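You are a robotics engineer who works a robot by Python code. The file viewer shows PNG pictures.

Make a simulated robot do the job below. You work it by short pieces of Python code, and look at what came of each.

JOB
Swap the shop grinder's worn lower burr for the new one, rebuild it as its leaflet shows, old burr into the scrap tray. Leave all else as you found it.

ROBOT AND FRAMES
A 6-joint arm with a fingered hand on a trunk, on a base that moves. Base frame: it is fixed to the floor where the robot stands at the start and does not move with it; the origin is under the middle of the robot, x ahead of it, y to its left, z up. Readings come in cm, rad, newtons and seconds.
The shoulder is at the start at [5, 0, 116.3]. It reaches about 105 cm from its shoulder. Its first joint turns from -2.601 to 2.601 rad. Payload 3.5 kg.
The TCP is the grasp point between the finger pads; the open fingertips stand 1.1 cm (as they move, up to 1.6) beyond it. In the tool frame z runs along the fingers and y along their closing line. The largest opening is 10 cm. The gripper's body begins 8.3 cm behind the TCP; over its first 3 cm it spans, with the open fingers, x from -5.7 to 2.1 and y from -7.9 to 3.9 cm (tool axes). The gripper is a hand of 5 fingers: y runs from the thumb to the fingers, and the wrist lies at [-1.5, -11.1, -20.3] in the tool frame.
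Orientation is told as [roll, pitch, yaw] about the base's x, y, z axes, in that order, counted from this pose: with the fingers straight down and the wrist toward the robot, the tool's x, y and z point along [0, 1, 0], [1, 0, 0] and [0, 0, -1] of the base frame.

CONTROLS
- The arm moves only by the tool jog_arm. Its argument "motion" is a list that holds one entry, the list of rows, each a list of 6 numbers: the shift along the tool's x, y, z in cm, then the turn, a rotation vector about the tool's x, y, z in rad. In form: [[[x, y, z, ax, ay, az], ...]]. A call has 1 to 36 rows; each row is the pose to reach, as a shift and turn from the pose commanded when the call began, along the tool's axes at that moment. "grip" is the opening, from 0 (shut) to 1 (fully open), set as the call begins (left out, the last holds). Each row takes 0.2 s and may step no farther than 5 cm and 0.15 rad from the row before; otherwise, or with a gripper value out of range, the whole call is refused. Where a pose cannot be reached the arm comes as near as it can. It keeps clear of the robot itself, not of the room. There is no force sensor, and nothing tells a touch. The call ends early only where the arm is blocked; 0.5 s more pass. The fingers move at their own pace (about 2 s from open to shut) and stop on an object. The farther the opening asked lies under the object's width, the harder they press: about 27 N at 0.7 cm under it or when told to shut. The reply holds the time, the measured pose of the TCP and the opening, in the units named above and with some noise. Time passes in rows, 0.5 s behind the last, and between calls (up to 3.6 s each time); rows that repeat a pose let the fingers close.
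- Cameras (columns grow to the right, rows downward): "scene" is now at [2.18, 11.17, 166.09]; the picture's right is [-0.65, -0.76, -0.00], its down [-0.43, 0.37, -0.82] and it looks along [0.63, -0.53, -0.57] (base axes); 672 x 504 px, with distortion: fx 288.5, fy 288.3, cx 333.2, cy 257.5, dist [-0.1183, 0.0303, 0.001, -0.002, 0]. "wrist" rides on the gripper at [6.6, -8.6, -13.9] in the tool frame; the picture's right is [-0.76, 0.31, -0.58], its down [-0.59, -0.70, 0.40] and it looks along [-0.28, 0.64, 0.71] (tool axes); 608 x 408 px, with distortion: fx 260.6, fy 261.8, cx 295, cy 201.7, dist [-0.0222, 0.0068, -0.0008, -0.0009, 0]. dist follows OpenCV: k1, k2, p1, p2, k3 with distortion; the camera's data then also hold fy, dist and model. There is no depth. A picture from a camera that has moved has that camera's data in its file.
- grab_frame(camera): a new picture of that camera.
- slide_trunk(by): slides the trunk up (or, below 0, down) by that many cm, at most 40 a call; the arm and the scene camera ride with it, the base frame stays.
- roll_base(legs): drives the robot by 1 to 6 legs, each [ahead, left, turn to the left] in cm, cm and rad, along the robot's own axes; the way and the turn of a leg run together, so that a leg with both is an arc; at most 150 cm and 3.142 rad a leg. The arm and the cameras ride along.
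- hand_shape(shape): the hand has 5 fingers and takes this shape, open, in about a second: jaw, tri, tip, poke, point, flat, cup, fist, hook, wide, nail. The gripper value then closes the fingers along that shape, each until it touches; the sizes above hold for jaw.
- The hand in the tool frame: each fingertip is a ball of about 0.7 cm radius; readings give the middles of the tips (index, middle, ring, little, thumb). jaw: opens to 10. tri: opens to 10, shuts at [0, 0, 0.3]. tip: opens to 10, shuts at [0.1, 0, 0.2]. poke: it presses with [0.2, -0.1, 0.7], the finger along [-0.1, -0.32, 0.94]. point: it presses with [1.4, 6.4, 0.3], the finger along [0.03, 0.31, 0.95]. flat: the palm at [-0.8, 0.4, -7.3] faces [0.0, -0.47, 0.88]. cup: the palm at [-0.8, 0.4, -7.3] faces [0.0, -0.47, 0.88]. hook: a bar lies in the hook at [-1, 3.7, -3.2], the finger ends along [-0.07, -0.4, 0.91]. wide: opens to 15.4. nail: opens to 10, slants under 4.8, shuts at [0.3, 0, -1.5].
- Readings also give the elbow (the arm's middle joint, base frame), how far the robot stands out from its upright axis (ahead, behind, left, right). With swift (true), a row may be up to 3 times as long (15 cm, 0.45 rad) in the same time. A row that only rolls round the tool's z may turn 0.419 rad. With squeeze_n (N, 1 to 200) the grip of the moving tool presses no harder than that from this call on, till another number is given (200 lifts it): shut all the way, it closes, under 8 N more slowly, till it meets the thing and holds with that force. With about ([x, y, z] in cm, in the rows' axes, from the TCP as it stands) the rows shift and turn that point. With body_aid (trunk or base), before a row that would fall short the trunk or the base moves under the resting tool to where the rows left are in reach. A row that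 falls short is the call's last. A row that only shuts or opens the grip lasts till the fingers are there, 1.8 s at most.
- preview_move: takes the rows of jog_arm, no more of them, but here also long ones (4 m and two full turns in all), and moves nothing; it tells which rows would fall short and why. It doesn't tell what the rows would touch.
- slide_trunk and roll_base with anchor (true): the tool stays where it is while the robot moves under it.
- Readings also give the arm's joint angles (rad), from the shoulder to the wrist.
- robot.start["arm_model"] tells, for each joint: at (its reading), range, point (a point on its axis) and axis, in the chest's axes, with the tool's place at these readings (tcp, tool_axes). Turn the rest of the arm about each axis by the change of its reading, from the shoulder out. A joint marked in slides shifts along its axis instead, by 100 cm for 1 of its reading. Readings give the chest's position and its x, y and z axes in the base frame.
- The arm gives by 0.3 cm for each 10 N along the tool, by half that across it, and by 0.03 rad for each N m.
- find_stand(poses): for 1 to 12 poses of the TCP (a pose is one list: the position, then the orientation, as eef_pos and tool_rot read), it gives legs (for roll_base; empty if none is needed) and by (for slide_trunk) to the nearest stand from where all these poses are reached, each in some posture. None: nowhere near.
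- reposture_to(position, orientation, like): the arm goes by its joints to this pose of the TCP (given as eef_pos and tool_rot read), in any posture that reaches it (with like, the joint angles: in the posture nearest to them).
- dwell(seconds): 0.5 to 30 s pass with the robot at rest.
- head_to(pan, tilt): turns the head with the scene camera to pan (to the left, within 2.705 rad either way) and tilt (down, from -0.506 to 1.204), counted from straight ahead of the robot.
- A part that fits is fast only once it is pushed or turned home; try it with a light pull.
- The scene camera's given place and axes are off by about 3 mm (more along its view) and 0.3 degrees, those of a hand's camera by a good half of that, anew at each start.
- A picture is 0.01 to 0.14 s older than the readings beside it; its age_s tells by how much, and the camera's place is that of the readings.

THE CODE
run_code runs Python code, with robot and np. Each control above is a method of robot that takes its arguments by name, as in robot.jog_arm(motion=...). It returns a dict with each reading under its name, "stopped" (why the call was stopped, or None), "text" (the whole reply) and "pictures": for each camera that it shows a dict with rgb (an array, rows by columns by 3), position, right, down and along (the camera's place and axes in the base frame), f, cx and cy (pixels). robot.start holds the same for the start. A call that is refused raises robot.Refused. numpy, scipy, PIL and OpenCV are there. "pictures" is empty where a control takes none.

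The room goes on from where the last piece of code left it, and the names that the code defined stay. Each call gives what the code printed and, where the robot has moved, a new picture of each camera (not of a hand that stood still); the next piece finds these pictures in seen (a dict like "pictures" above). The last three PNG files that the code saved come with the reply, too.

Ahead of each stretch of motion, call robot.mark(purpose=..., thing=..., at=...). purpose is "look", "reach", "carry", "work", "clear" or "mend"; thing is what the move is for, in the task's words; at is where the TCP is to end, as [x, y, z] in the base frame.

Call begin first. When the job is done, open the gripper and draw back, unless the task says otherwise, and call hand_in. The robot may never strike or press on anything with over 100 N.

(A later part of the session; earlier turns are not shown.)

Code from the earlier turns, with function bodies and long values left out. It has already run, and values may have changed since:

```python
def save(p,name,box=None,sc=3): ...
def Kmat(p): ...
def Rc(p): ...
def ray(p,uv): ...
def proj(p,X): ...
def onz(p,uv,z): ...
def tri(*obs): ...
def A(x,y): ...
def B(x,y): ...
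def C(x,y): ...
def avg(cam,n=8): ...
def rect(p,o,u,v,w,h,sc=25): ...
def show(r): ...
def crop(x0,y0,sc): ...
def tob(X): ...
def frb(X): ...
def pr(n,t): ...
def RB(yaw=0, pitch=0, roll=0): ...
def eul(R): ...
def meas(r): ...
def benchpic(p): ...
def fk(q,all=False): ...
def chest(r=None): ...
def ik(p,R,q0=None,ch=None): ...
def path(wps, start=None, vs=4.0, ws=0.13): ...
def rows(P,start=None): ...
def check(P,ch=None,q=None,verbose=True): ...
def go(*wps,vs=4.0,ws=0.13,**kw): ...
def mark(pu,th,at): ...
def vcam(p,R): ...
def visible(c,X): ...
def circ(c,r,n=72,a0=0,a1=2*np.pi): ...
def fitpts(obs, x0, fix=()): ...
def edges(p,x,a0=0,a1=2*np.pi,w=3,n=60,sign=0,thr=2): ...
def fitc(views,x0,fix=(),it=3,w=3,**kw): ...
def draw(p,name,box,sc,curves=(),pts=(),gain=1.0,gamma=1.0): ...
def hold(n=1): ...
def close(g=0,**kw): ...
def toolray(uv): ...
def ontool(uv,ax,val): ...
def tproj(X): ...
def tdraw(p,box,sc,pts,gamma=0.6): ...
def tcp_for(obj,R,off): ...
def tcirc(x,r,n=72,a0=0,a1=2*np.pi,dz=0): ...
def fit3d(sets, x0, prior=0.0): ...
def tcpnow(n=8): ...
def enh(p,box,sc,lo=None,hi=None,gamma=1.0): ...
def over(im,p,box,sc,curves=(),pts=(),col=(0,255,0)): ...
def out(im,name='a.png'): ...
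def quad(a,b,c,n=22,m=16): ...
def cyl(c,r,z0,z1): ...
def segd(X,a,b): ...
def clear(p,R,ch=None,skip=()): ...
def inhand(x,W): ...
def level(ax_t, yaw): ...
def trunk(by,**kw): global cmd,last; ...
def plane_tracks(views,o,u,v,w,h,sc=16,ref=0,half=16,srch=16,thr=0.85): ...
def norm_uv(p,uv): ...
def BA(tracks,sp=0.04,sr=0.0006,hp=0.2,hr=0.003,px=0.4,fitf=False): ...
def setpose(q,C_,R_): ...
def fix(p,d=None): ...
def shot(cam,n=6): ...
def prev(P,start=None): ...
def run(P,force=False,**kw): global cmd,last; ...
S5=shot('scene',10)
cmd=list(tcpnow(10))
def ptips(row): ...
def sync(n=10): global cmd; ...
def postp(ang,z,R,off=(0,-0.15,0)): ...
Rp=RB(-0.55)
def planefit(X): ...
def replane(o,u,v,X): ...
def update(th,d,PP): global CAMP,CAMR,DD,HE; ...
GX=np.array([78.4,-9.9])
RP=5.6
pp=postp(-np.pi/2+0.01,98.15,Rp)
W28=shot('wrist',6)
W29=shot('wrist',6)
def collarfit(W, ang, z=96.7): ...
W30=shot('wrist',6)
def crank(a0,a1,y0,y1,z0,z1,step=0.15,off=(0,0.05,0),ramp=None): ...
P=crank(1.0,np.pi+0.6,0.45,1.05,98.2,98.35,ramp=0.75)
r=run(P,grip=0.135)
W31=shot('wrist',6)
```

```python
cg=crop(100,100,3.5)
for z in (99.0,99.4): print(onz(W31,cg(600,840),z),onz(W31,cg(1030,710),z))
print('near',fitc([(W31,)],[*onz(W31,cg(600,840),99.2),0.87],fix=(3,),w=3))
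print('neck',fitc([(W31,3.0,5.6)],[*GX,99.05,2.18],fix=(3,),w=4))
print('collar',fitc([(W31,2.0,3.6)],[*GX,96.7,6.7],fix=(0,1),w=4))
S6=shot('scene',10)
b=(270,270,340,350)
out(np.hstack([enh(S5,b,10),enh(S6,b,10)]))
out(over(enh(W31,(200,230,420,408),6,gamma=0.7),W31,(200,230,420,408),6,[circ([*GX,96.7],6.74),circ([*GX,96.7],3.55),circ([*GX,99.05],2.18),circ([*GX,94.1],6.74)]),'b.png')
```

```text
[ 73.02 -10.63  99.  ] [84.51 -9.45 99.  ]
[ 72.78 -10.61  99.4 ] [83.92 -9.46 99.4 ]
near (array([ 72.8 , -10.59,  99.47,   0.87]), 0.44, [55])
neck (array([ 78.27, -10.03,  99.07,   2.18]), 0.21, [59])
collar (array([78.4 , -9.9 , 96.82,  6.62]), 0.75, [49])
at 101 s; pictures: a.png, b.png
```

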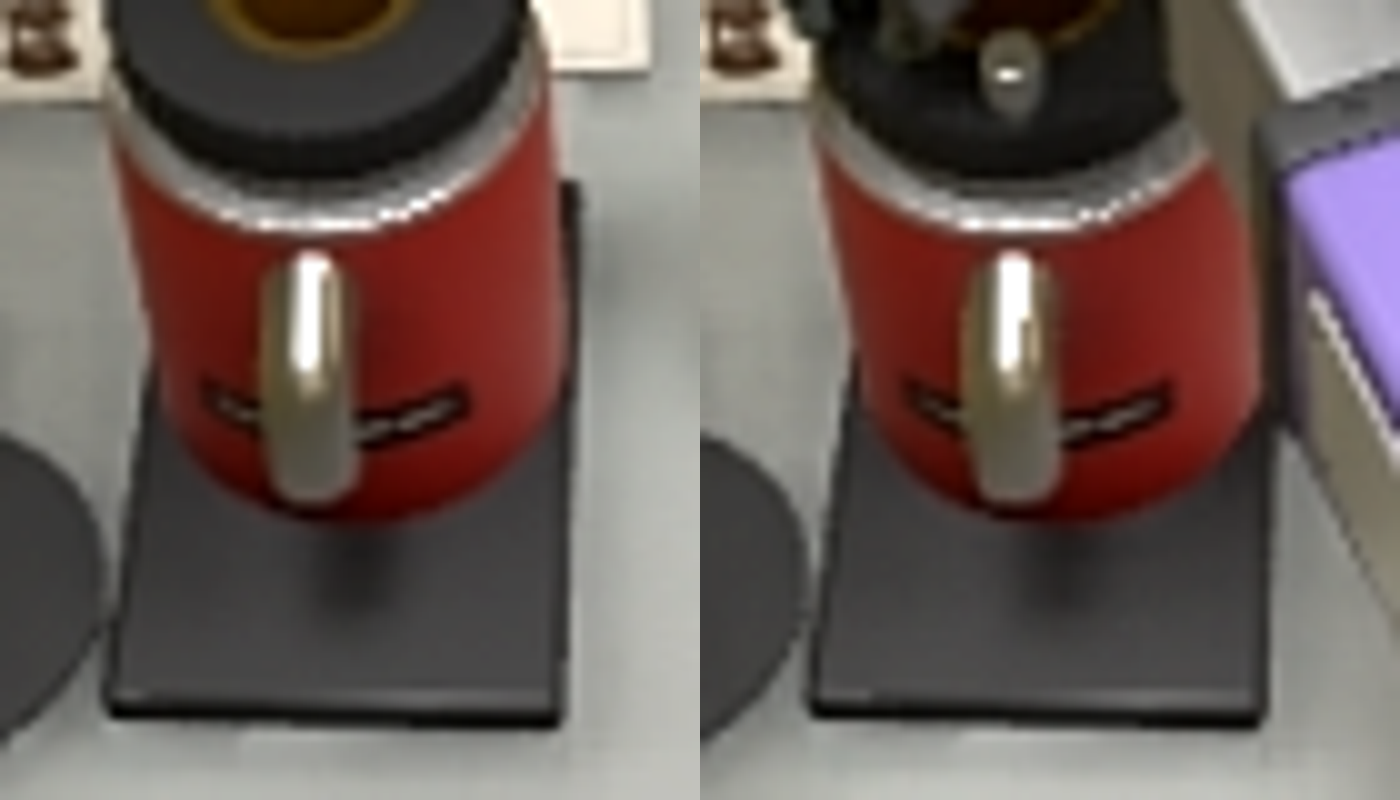

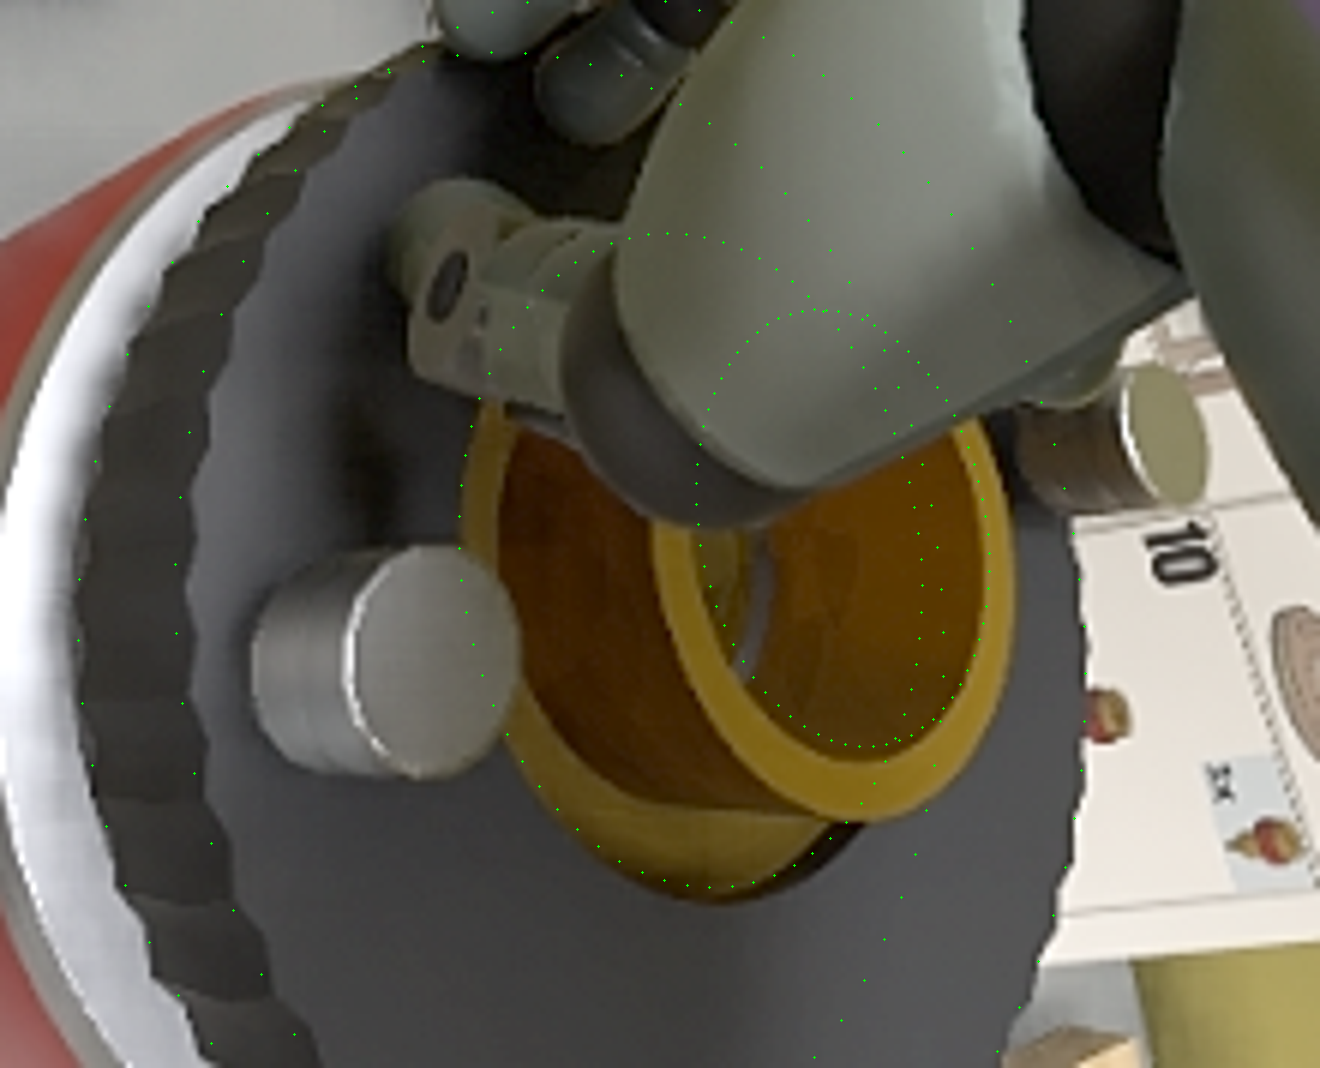

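```python
GX=np.array([78.35,-9.95])
def push(a0,a1,z0,z1,yaw0=1.05,yaw1=None,step=0.15,rad=5.6):
    n=int(np.ceil(abs(a1-a0)/step)); P=[]; yaw1=yaw0 if yaw1 is None else yaw1
    for i in range(1,n+1):
        a=a0+(a1-a0)*i/n; R=RB(yaw0+(yaw1-yaw0)*i/n)
        P.append((tcp_for([GX[0]+rad*np.cos(a),GX[1]+rad*np.sin(a),z0+(z1-z0)*i/n],R,(0,0.1,0)),R))
    return P
P=push(2.17,2.7,98.5,98.75,step=0.11)+push(2.7,3.0,98.75,98.75,step=0.06)
mark('work','collar',P[-1][0])
r=run(P,grip=0.0,squeeze_n=10); print(r['fingertips'])
W32=shot('wrist',6)
out(enh(W32,(150,150,450,408),4,gamma=0.7))
```

```text
t 103.0 pos [72.74 -9.22 98.71] err [-0.01  0.03 -0.04] rerr [-0. -2. -2.] gap 0.0 q [-0.358, 1.532, 0.0, 0.021, 0.449, -1.042, -0.801]
[[0.91, 0.61, 0.27], [-0.88, 0.19, 0.3], [-2.32, -1.91, -4.66], [-3.12, -1.67, -5.71], [0.1, -0.16, 0.13]]
at 103 s; pictures: scene, wrist, a.png
```

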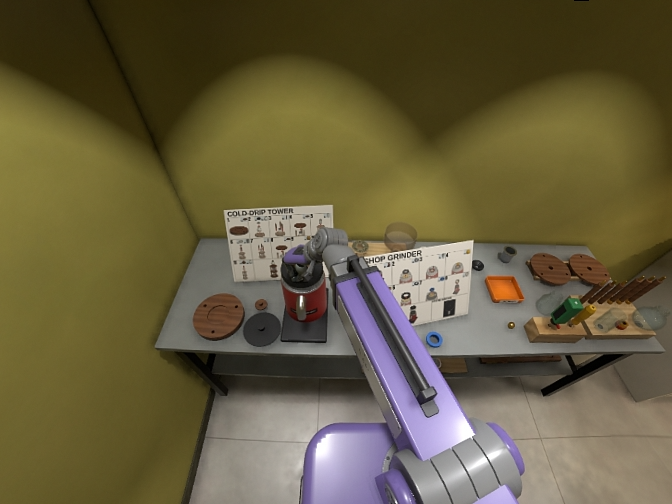

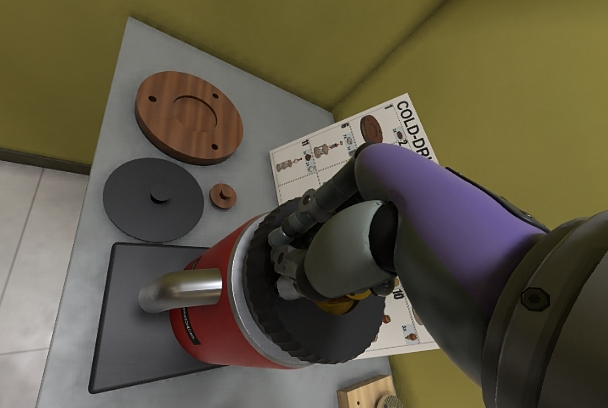

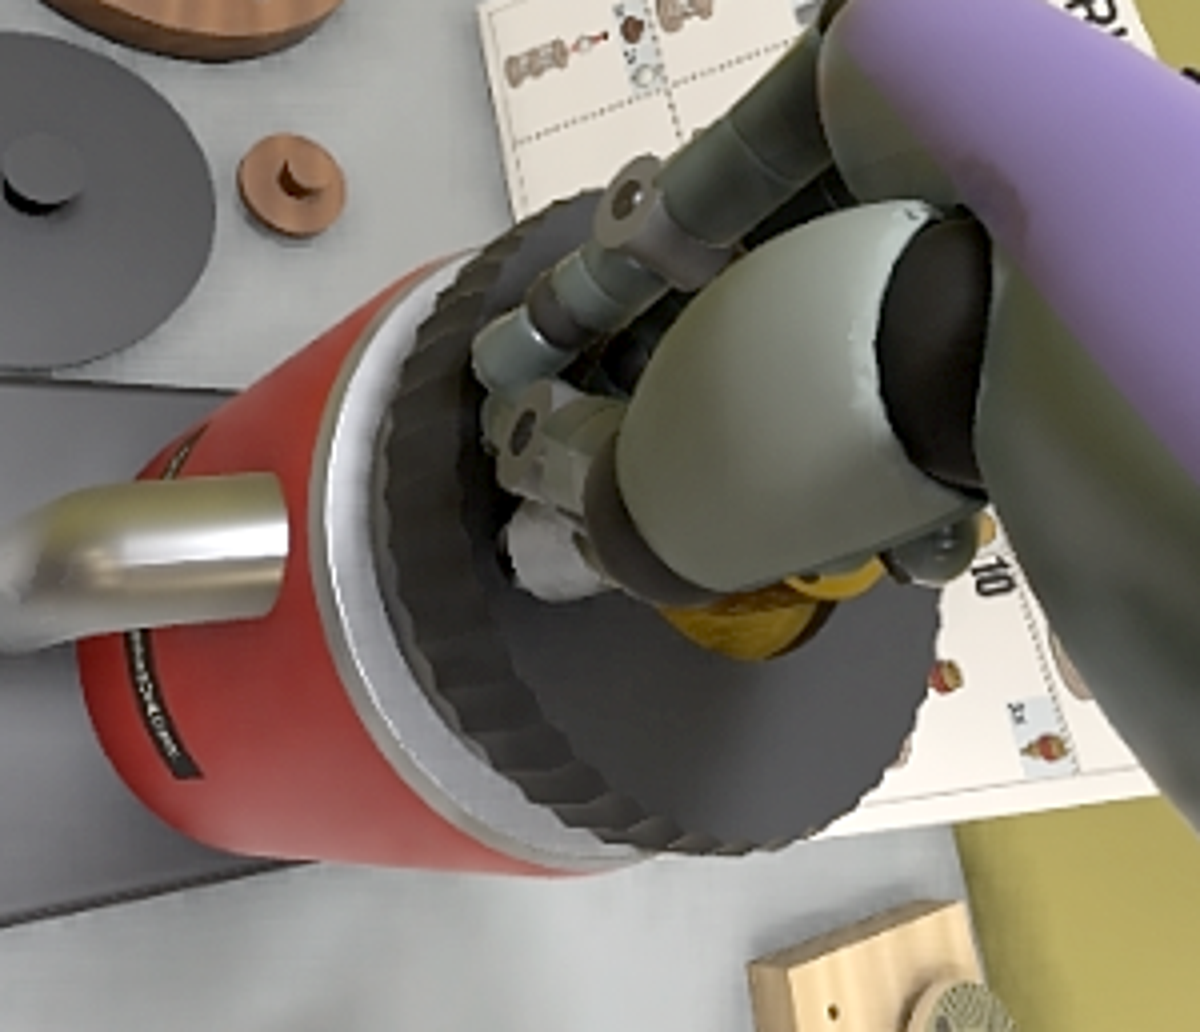

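```python
ch=crop(150,150,4)
X_=onz(W32,ch(556,552),99.45); print(X_,np.arctan2(X_[1]-GX[1],X_[0]-GX[0])%(2*np.pi),np.linalg.norm(X_[:2]-GX))
P=push(3.0,3.45,98.75,98.77,step=0.09)
mark('work','collar',P[-1][0])
r=run(P); print(r['fingertips'])
W33=shot('wrist',6)
out(enh(W33,(150,150,450,408),4,gamma=0.7))
```

```text
[ 72.01 -11.68  99.45] 3.4074036619974817 6.568401590717092
t 104.8 pos [ 73.   -11.74  98.84] err [ 0.04 -0.    0.07] rerr [-0. -2. -2.] gap 0.0 q [-0.309, 1.534, 0.0, 0.016, 0.471, -1.065, -0.852]
[[0.79, 0.69, 0.14], [-0.89, 0.43, 0.35], [-2.33, -1.91, -5.39], [-3.18, -1.75, -6.18], [0.1, -0.16, 0.13]]
at 105 s; pictures: scene, wrist, a.png
```

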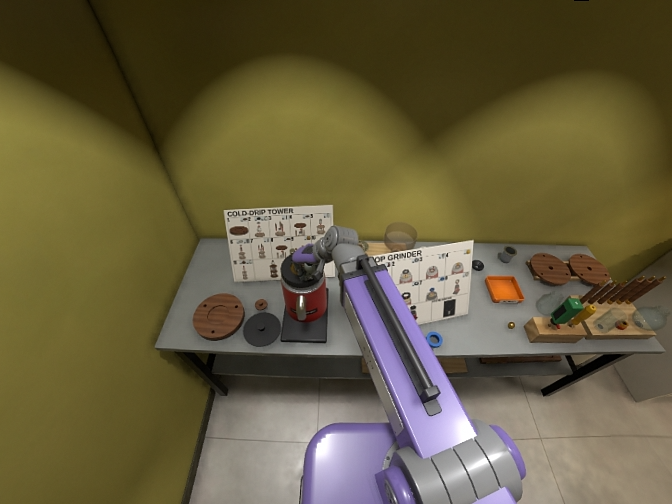

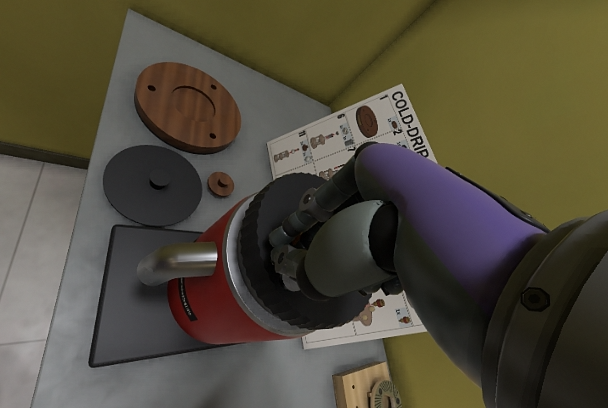

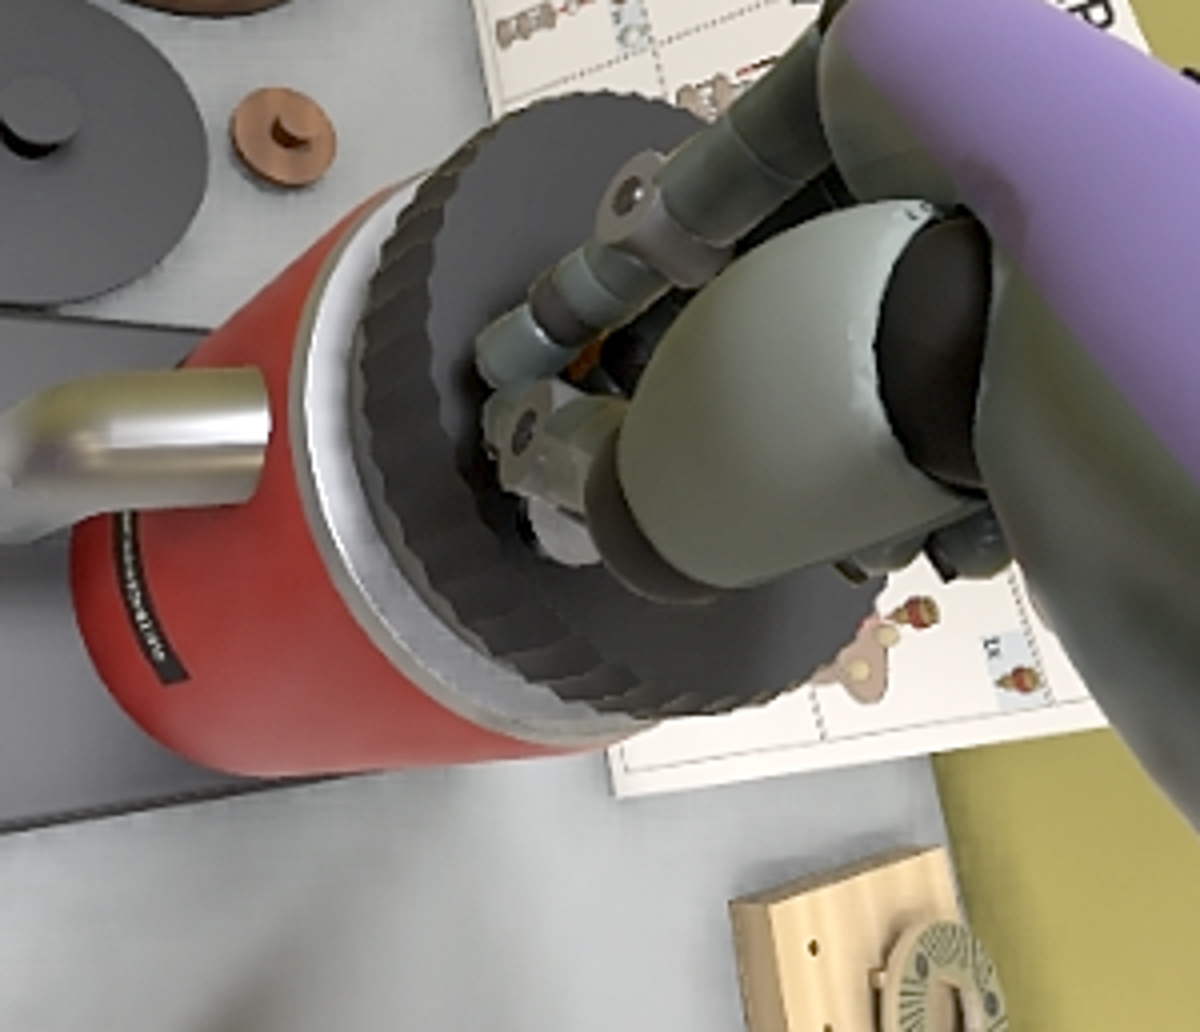

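```python
b=(215,160,395,380)
ims=[]
for W in (W32,W33):
    ims.append(over(enh(W,b,4.5,gamma=0.6),W,b,4.5,[circ([*GX,96.8],6.7,120),circ([*GX,94.2],6.7,120),circ([*GX,91.8],7.2,120)]))
out(np.hstack(ims))
print(fitc([(W33,3.0,5.2)],[*GX,96.8,6.7],fix=(3,),w=4),fitc([(W33,-1.2,-0.3),(W33,1.4,2.2)],[*GX,96.8,6.7],fix=(3,),w=4))
```

```text
(array([78.67, -9.9 , 96.63,  6.7 ]), 0.66, [45]) (array([78.55, -9.91, 96.64,  6.7 ]), 0.54, [40, 60])
at 105 s; pictures: a.png
```

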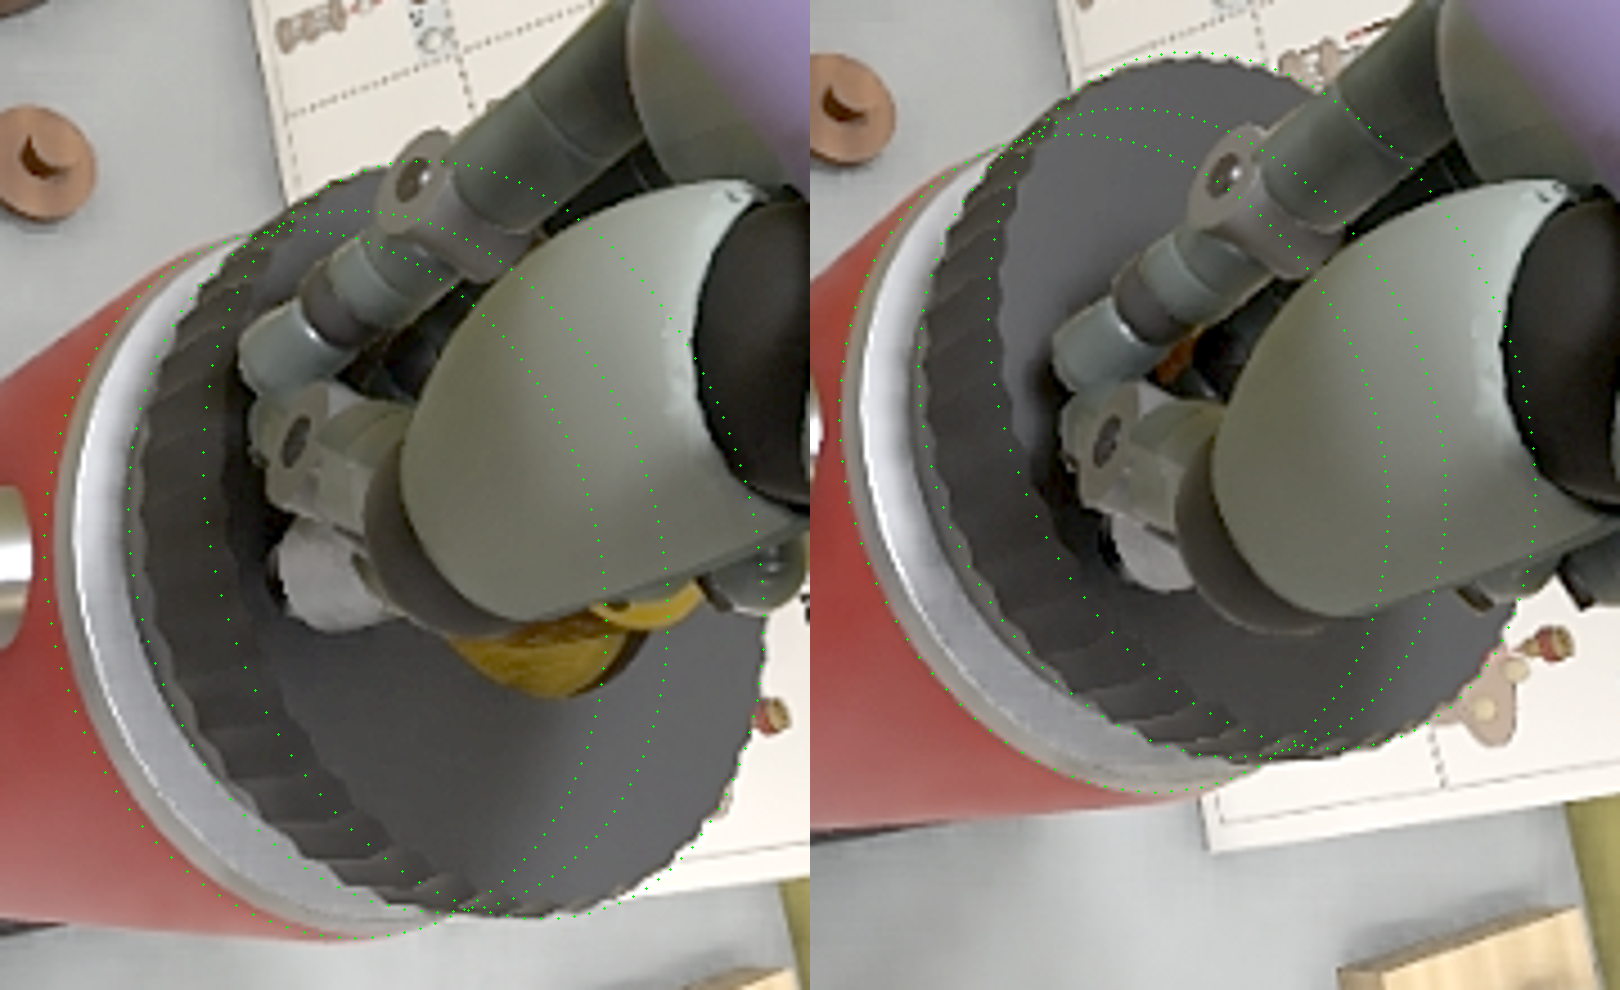

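```python
P=push(3.45,2*np.pi,98.77,98.9,step=0.15)
mark('work','collar',P[-1][0])
r=run(P); print(r['fingertips'])
W34=shot('wrist',8)
collarfit(W34,0.38,96.7)
out(enh(W34,(10,130,330,408),3.5,gamma=0.7))
```

```text
t 109.0 pos [ 84.04 -10.23  99.05] err [ 0.14 -0.2   0.15] rerr [-1.  3. -0.] gap 0.0 q [-0.276, 1.543, 0.0, 0.126, 0.485, -1.094, -0.883]
[[0.95, 0.38, 0.11], [-0.89, 0.06, 0.29], [-2.31, -1.88, -5.57], [-3.21, -1.71, -6.27], [0.1, -0.16, 0.13]]
hole (array([ 78.4 , -10.03,  96.72,   3.55]), 0.3, [60]) 
post (array([ 73.19, -12.18,  99.12,   0.87]), 0.44, [21]) ang 0.391 
neck (array([ 78.39, -10.04,  98.89,   2.18]), 0.22, [59])
at 109 s; pictures: scene, wrist, a.png
```

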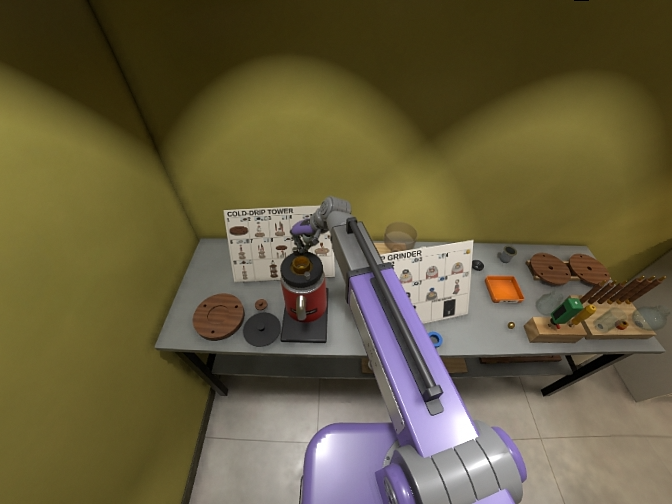

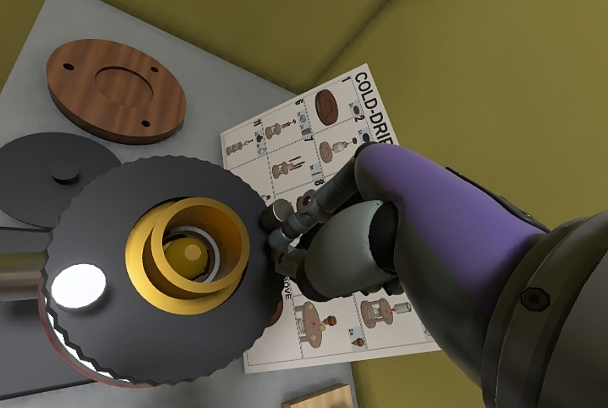

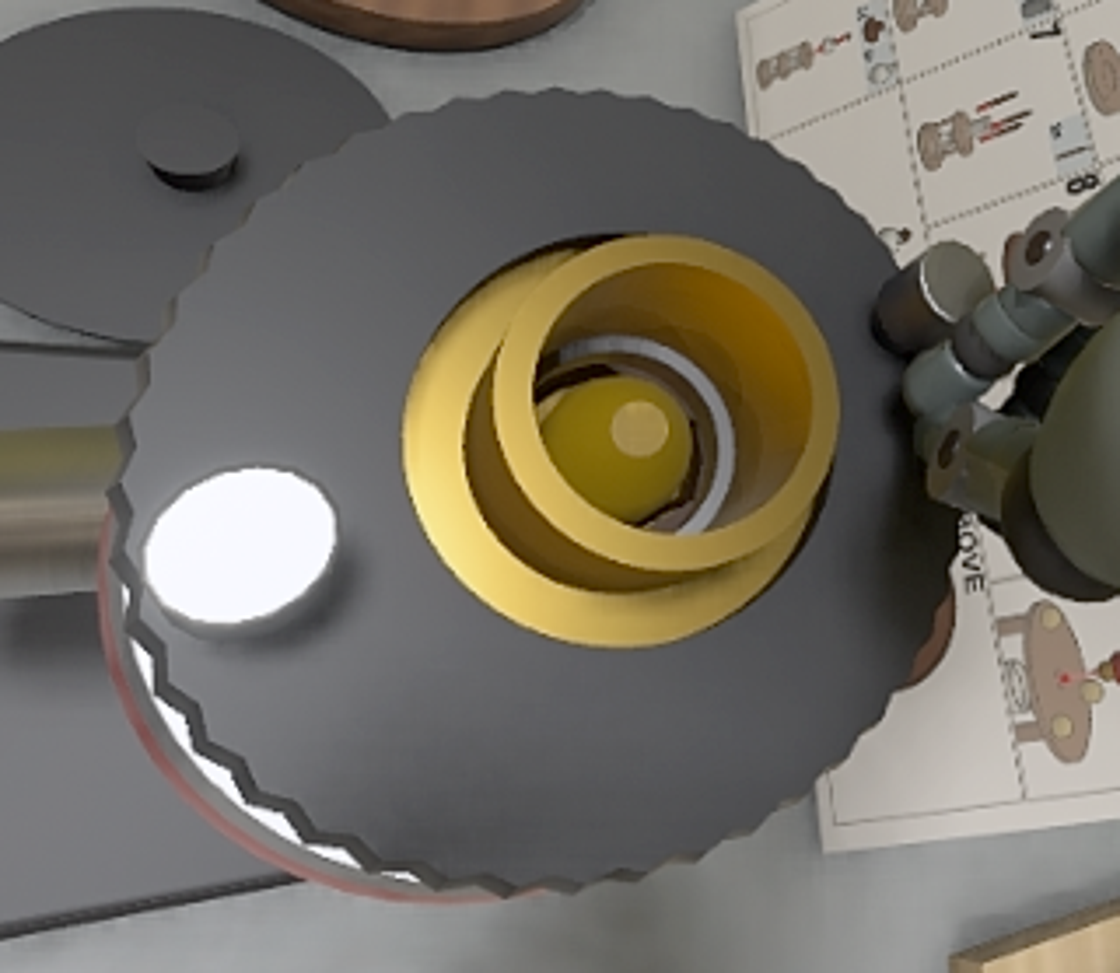

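```python
GX=np.array([78.4,-9.95])
P=push(0,2*np.pi,98.95,99.45,step=0.18)
mark('work','collar',P[-1][0])
r=run(P); print(r['fingertips'])
W35=shot('wrist',8)
collarfit(W35,0.38,97.2)
out(np.hstack([enh(W,(10,130,330,408),2.6,gamma=0.7) for W in(W34,W35)]))
```

```text
t 116.4 pos [ 84.   -10.14  99.57] err [ 0.05 -0.1   0.12] rerr [-1.  3. -0.] gap 0.0 q [-0.276, 1.552, 0.0, 0.124, 0.482, -1.101, -0.876]
[[0.9, 0.61, 0.18], [-0.89, 0.06, 0.29], [-2.29, -1.92, -5.45], [-3.16, -1.69, -6.06], [0.05, -0.15, 0.19]]
hole (array([78.5 , -9.97, 97.48,  3.55]), 0.28, [59]) 
post (array([ 73.15, -11.93,  98.84,   0.87]), 0.44, [20]) ang 0.35 
neck (array([78.54, -9.97, 99.03,  2.18]), 0.28, [60])
at 116 s; pictures: scene, wrist, a.png
```

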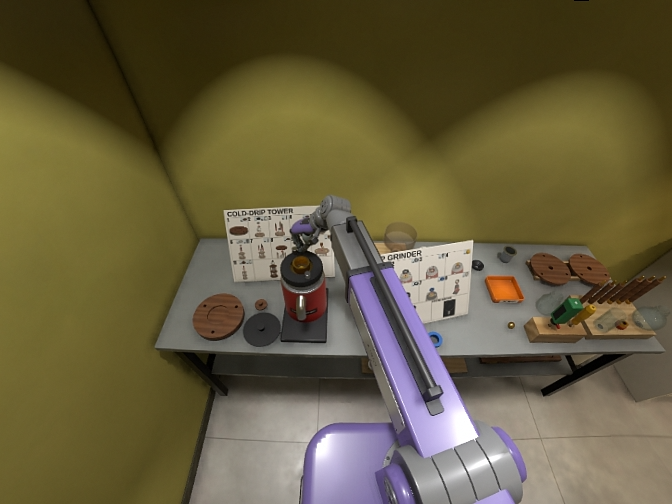

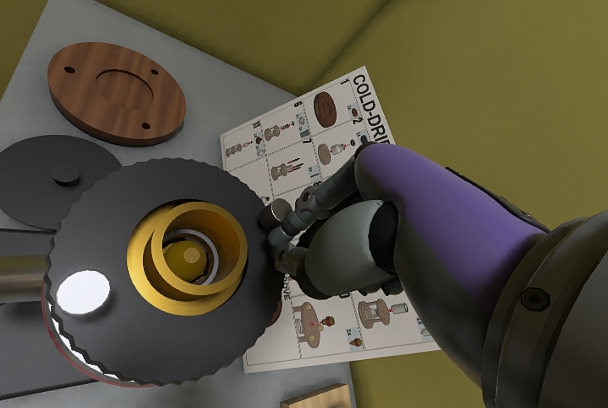

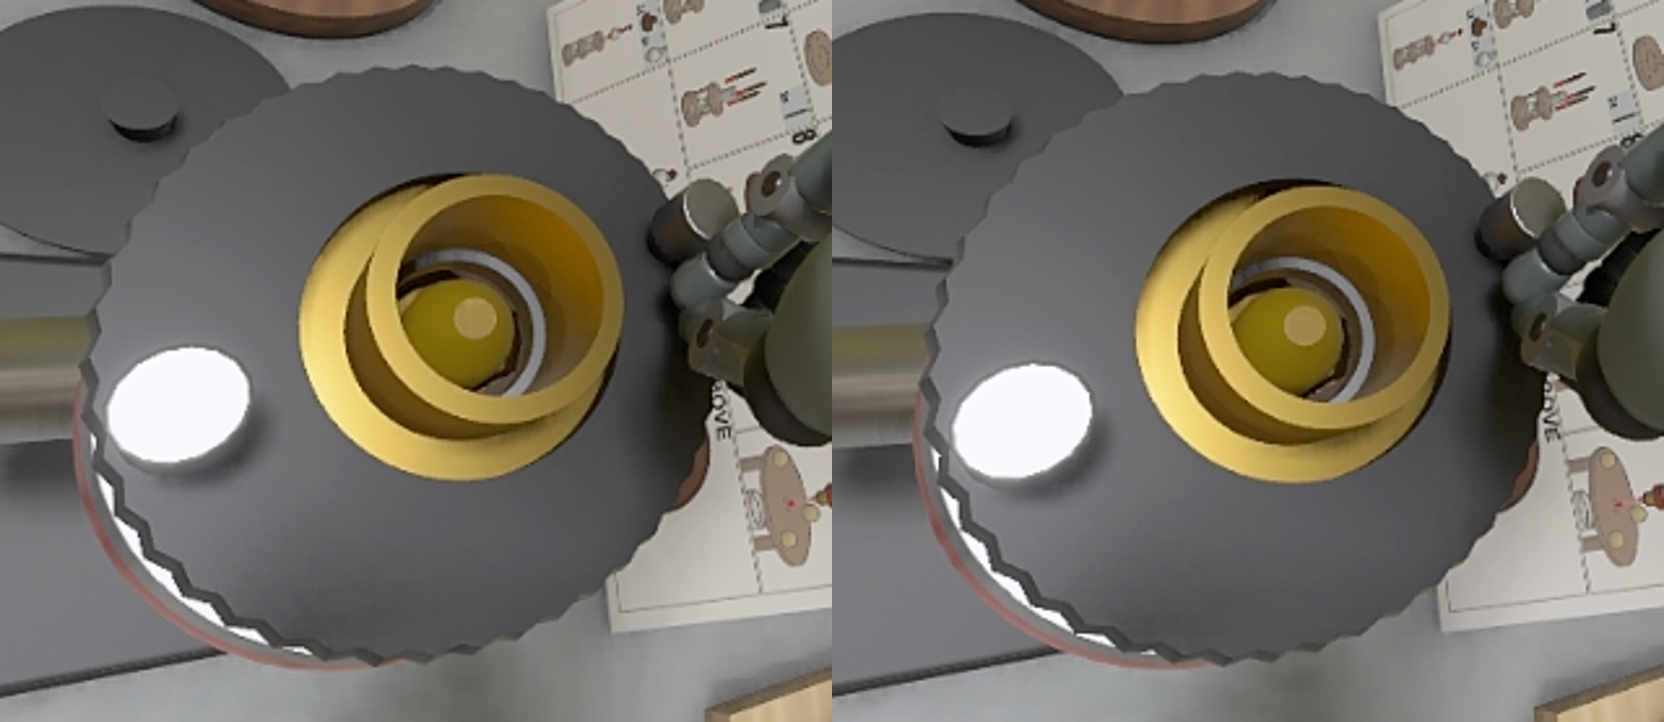

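```python
P=push(0,2*np.pi,99.45,99.85,step=0.18)
mark('work','collar',P[-1][0])
r=run(P); print(r['fingertips'])
W36=shot('wrist',8)
collarfit(W36,0.4,97.7)
out(np.hstack([enh(W,(10,130,330,408),2.6,gamma=0.7) for W in(W35,W36)]))
```

```text
t 123.9 pos [83.92 -9.94 99.69] err [-0.03  0.09 -0.16] rerr [ 0.  2. -0.] gap 0.0 q [-0.279, 1.555, 0.0, 0.124, 0.478, -1.103, -0.871]
[[0.9, 0.7, 0.19], [-0.86, -0.06, 0.27], [-2.34, -1.85, -5.46], [-3.24, -1.64, -6.27], [0.23, -0.09, 0.09]]
hole (array([78.43, -9.98, 97.39,  3.55]), 0.29, [57]) 
post (array([ 73.16, -12.13,  99.57,   0.87]), 0.46, [13]) ang 0.382 
neck (array([ 78.43, -10.  ,  98.89,   2.18]), 0.21, [58])
at 124 s; pictures: scene, wrist, a.png
```

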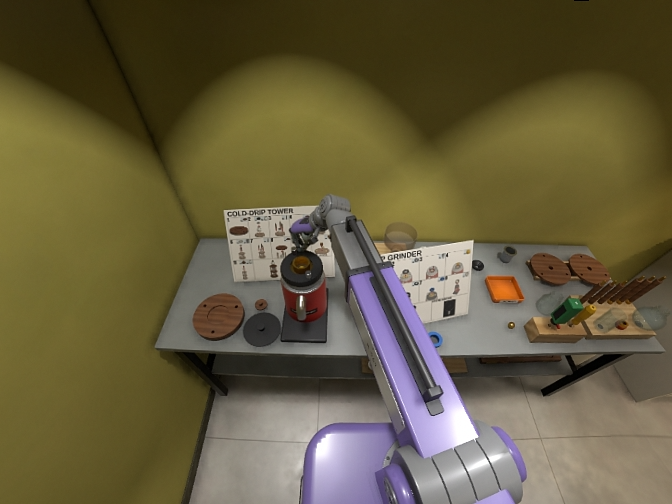

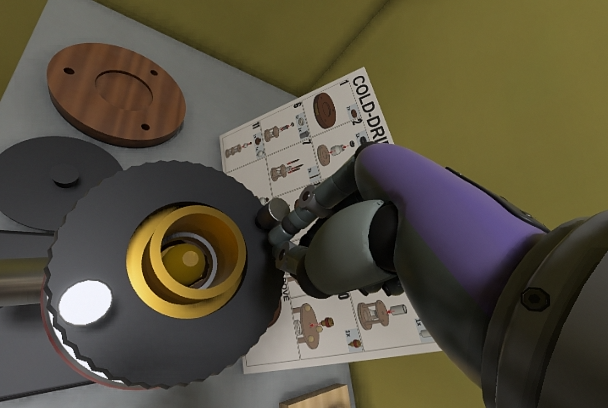

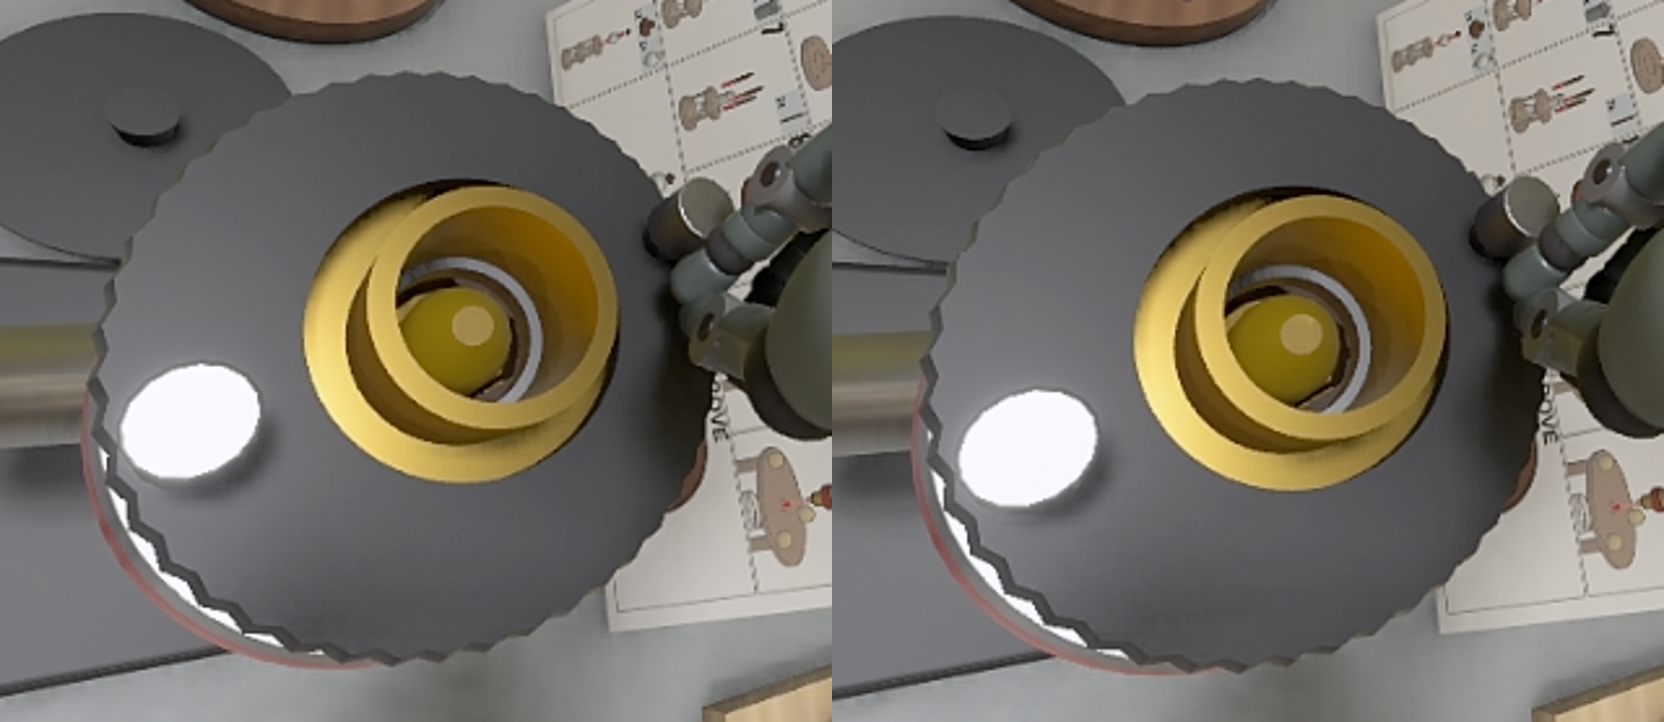

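```python
ci=crop(10,130,2.6)
nearp=onz(W36,ci(1027-832,448),100.15); farp=onz(W36,ci(1528-832,205),100.15); print(nearp,farp,np.linalg.norm(nearp-farp),(nearp+farp)/2)
ang=np.arctan2(*(farp-nearp)[1::-1]); print(ang)
Rc_=RB(ang); pc=postp(ang,98.95,Rc_,(0,-0.2,0)); print(pc)
mark('reach','collar post',pc)
run(path([(cmd[0]+[0,-0.3,2.0],RB(0.92),1.1),(pc+[0,0,3],RB(ang+0.12),1.0),(pc+[0,0,1.8],Rc_,0.7),(pc,Rc_,0.9)]),grip=0.3,squeeze_n=200)
close(0)
W37=shot('wrist',5)
mark('carry','collar',pc+[0,0,1])
r=go((pc+[0,0,1.0],Rc_,0.25)); print(r['fingertips'])
W38=shot('wrist',6); S7=shot('scene',6)
out(np.hstack([enh(W,(60,170,360,408),2.8,gamma=0.7) for W in(W37,W38)]));out(enh(S7,(270,235,335,300),12,gamma=0.7),'b.png')
```

```text
[ 73.59 -12.77 100.15] [ 82.93  -7.31 100.15] 10.82224688823085 [ 78.26 -10.04 100.15]
0.5291735035234266
[83.41 -7.02 98.95]
t 126.3 pos [83.34 -6.96 99.13] err [-0.07  0.07  0.18] rerr [-2. -5. -1.] gap 2.82 q [-0.412, 1.545, 0.0, 0.099, 0.072, -0.899, -0.124]
t 127.9 pos [83.31 -7.16 98.96] err [-0.1  -0.14  0.01] rerr [-2. -5. -1.] gap 1.14 q [-0.412, 1.541, 0.0, 0.098, 0.073, -0.894, -0.127]
tips [[0.85, 1.13, 0.33], [-0.85, 1.01, 0.3], [-2.25, -1.72, -4.72], [-3.2, -1.63, -5.57], [-0.04, -1.28, 0.13]]
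t 129.1 pos [83.25 -7.19 99.73] err [-0.16 -0.17 -0.22] rerr [-2. -2. -2.] gap 0.51 q [-0.412, 1.557, 0.0, 0.098, 0.072, -0.913, -0.124]
[[1.0, 1.04, 0.25], [-1.14, 0.39, 0.05], [-2.22, -1.96, -5.45], [-3.2, -1.77, -6.35], [-0.01, -1.22, 0.2]]
at 129 s; pictures: scene, wrist, a.png, b.png
```

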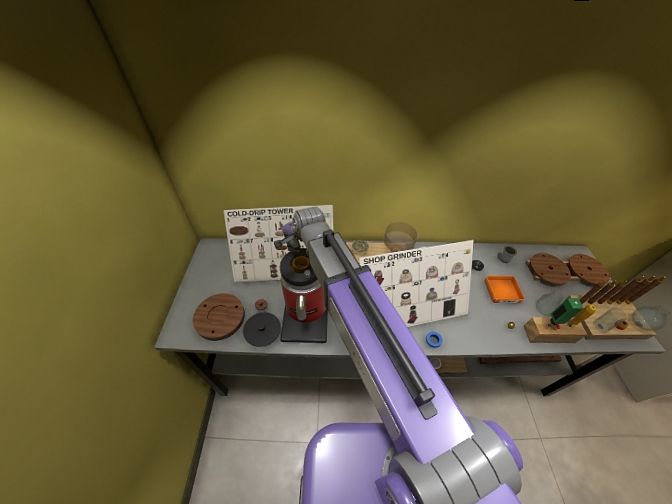

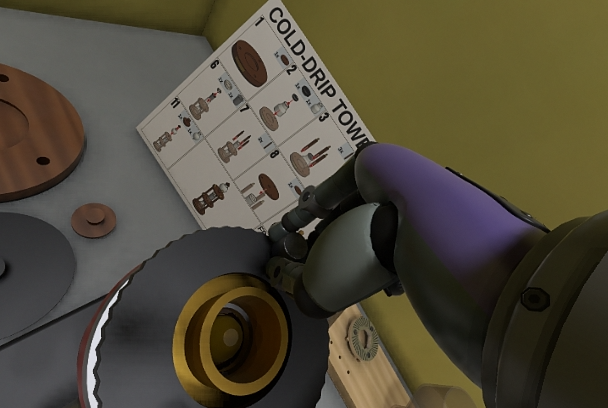

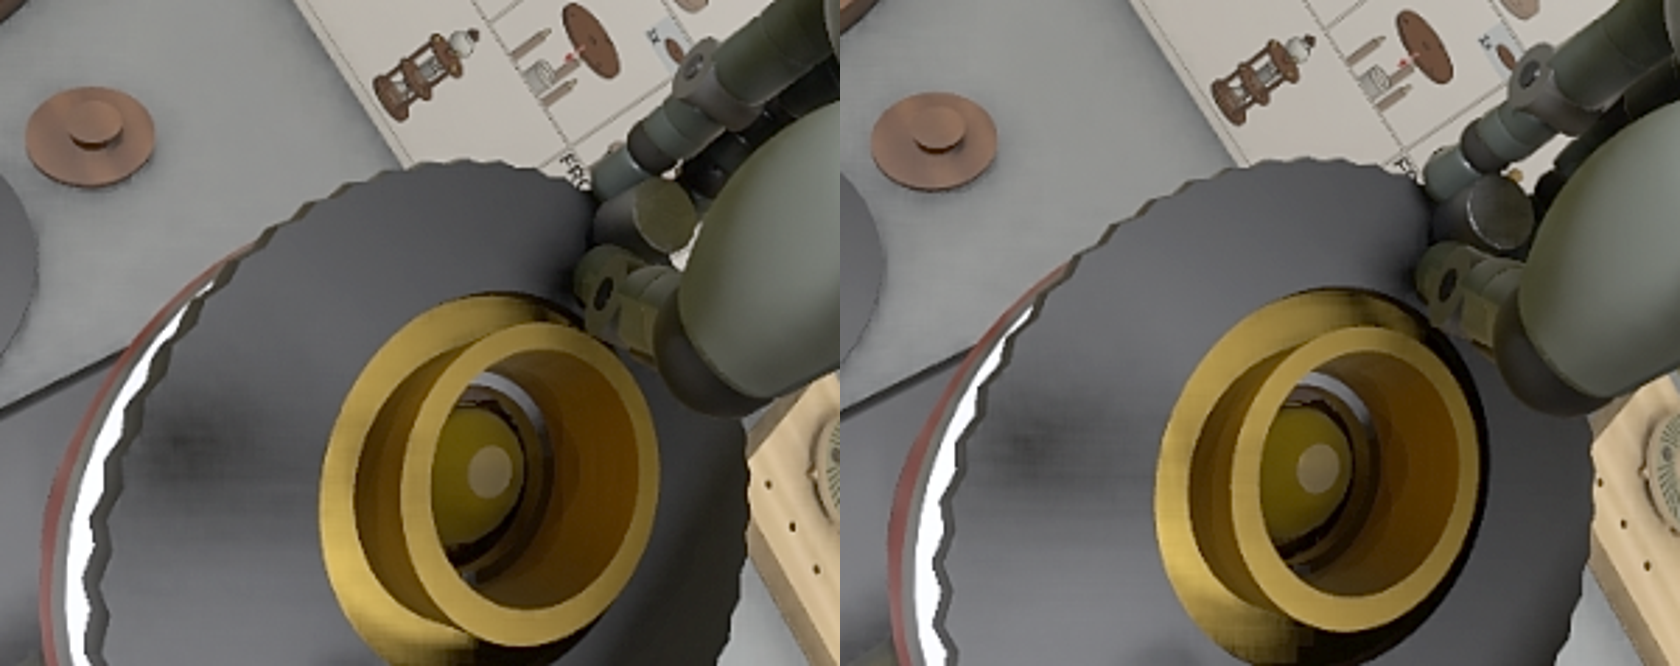

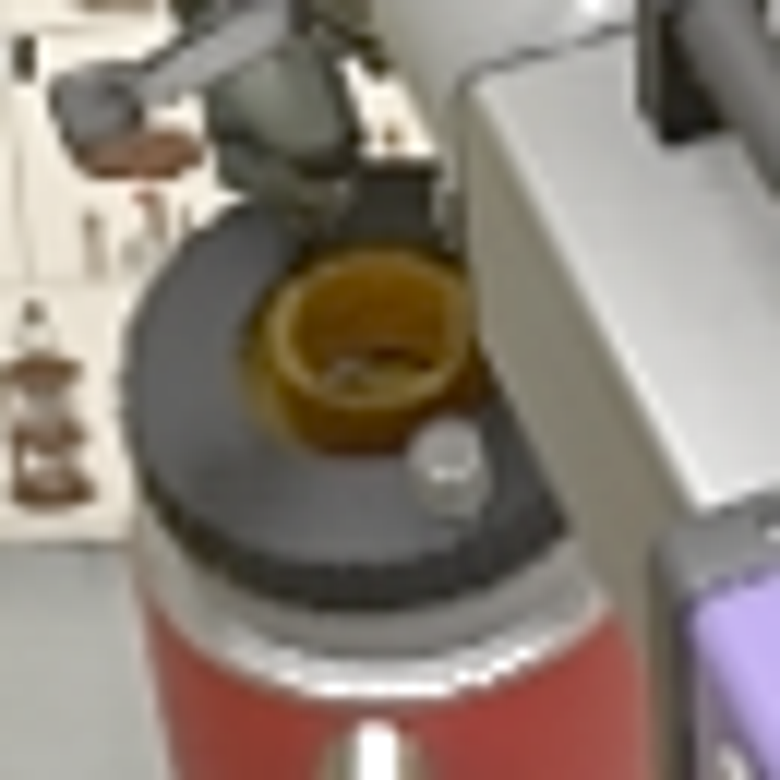

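```python
r=go((pc+[0,0,3.0],Rc_,0.5),(pc+[0,0,7.0],Rc_,1.0)); print(r['fingertips'])
W39=shot('wrist',8); S7=shot('scene',6)
out(enh(W39,(60,170,360,408),4,gamma=0.7));out(enh(S7,(270,220,335,300),12,gamma=0.7),'b.png')
```

```text
t 131.2 pos [ 83.43  -7.03 106.09] err [ 0.03 -0.01  0.14] rerr [-2.  1. -2.] gap 0.73 q [-0.41, 1.663, 0.0, 0.103, 0.068, -1.021, -0.115]
[[0.57, 1.58, 0.35], [-1.1, 0.06, -0.06], [-2.27, -1.95, -5.56], [-3.2, -1.77, -6.35], [0.35, -0.85, 0.16]]
at 131 s; pictures: scene, wrist, a.png, b.png
```

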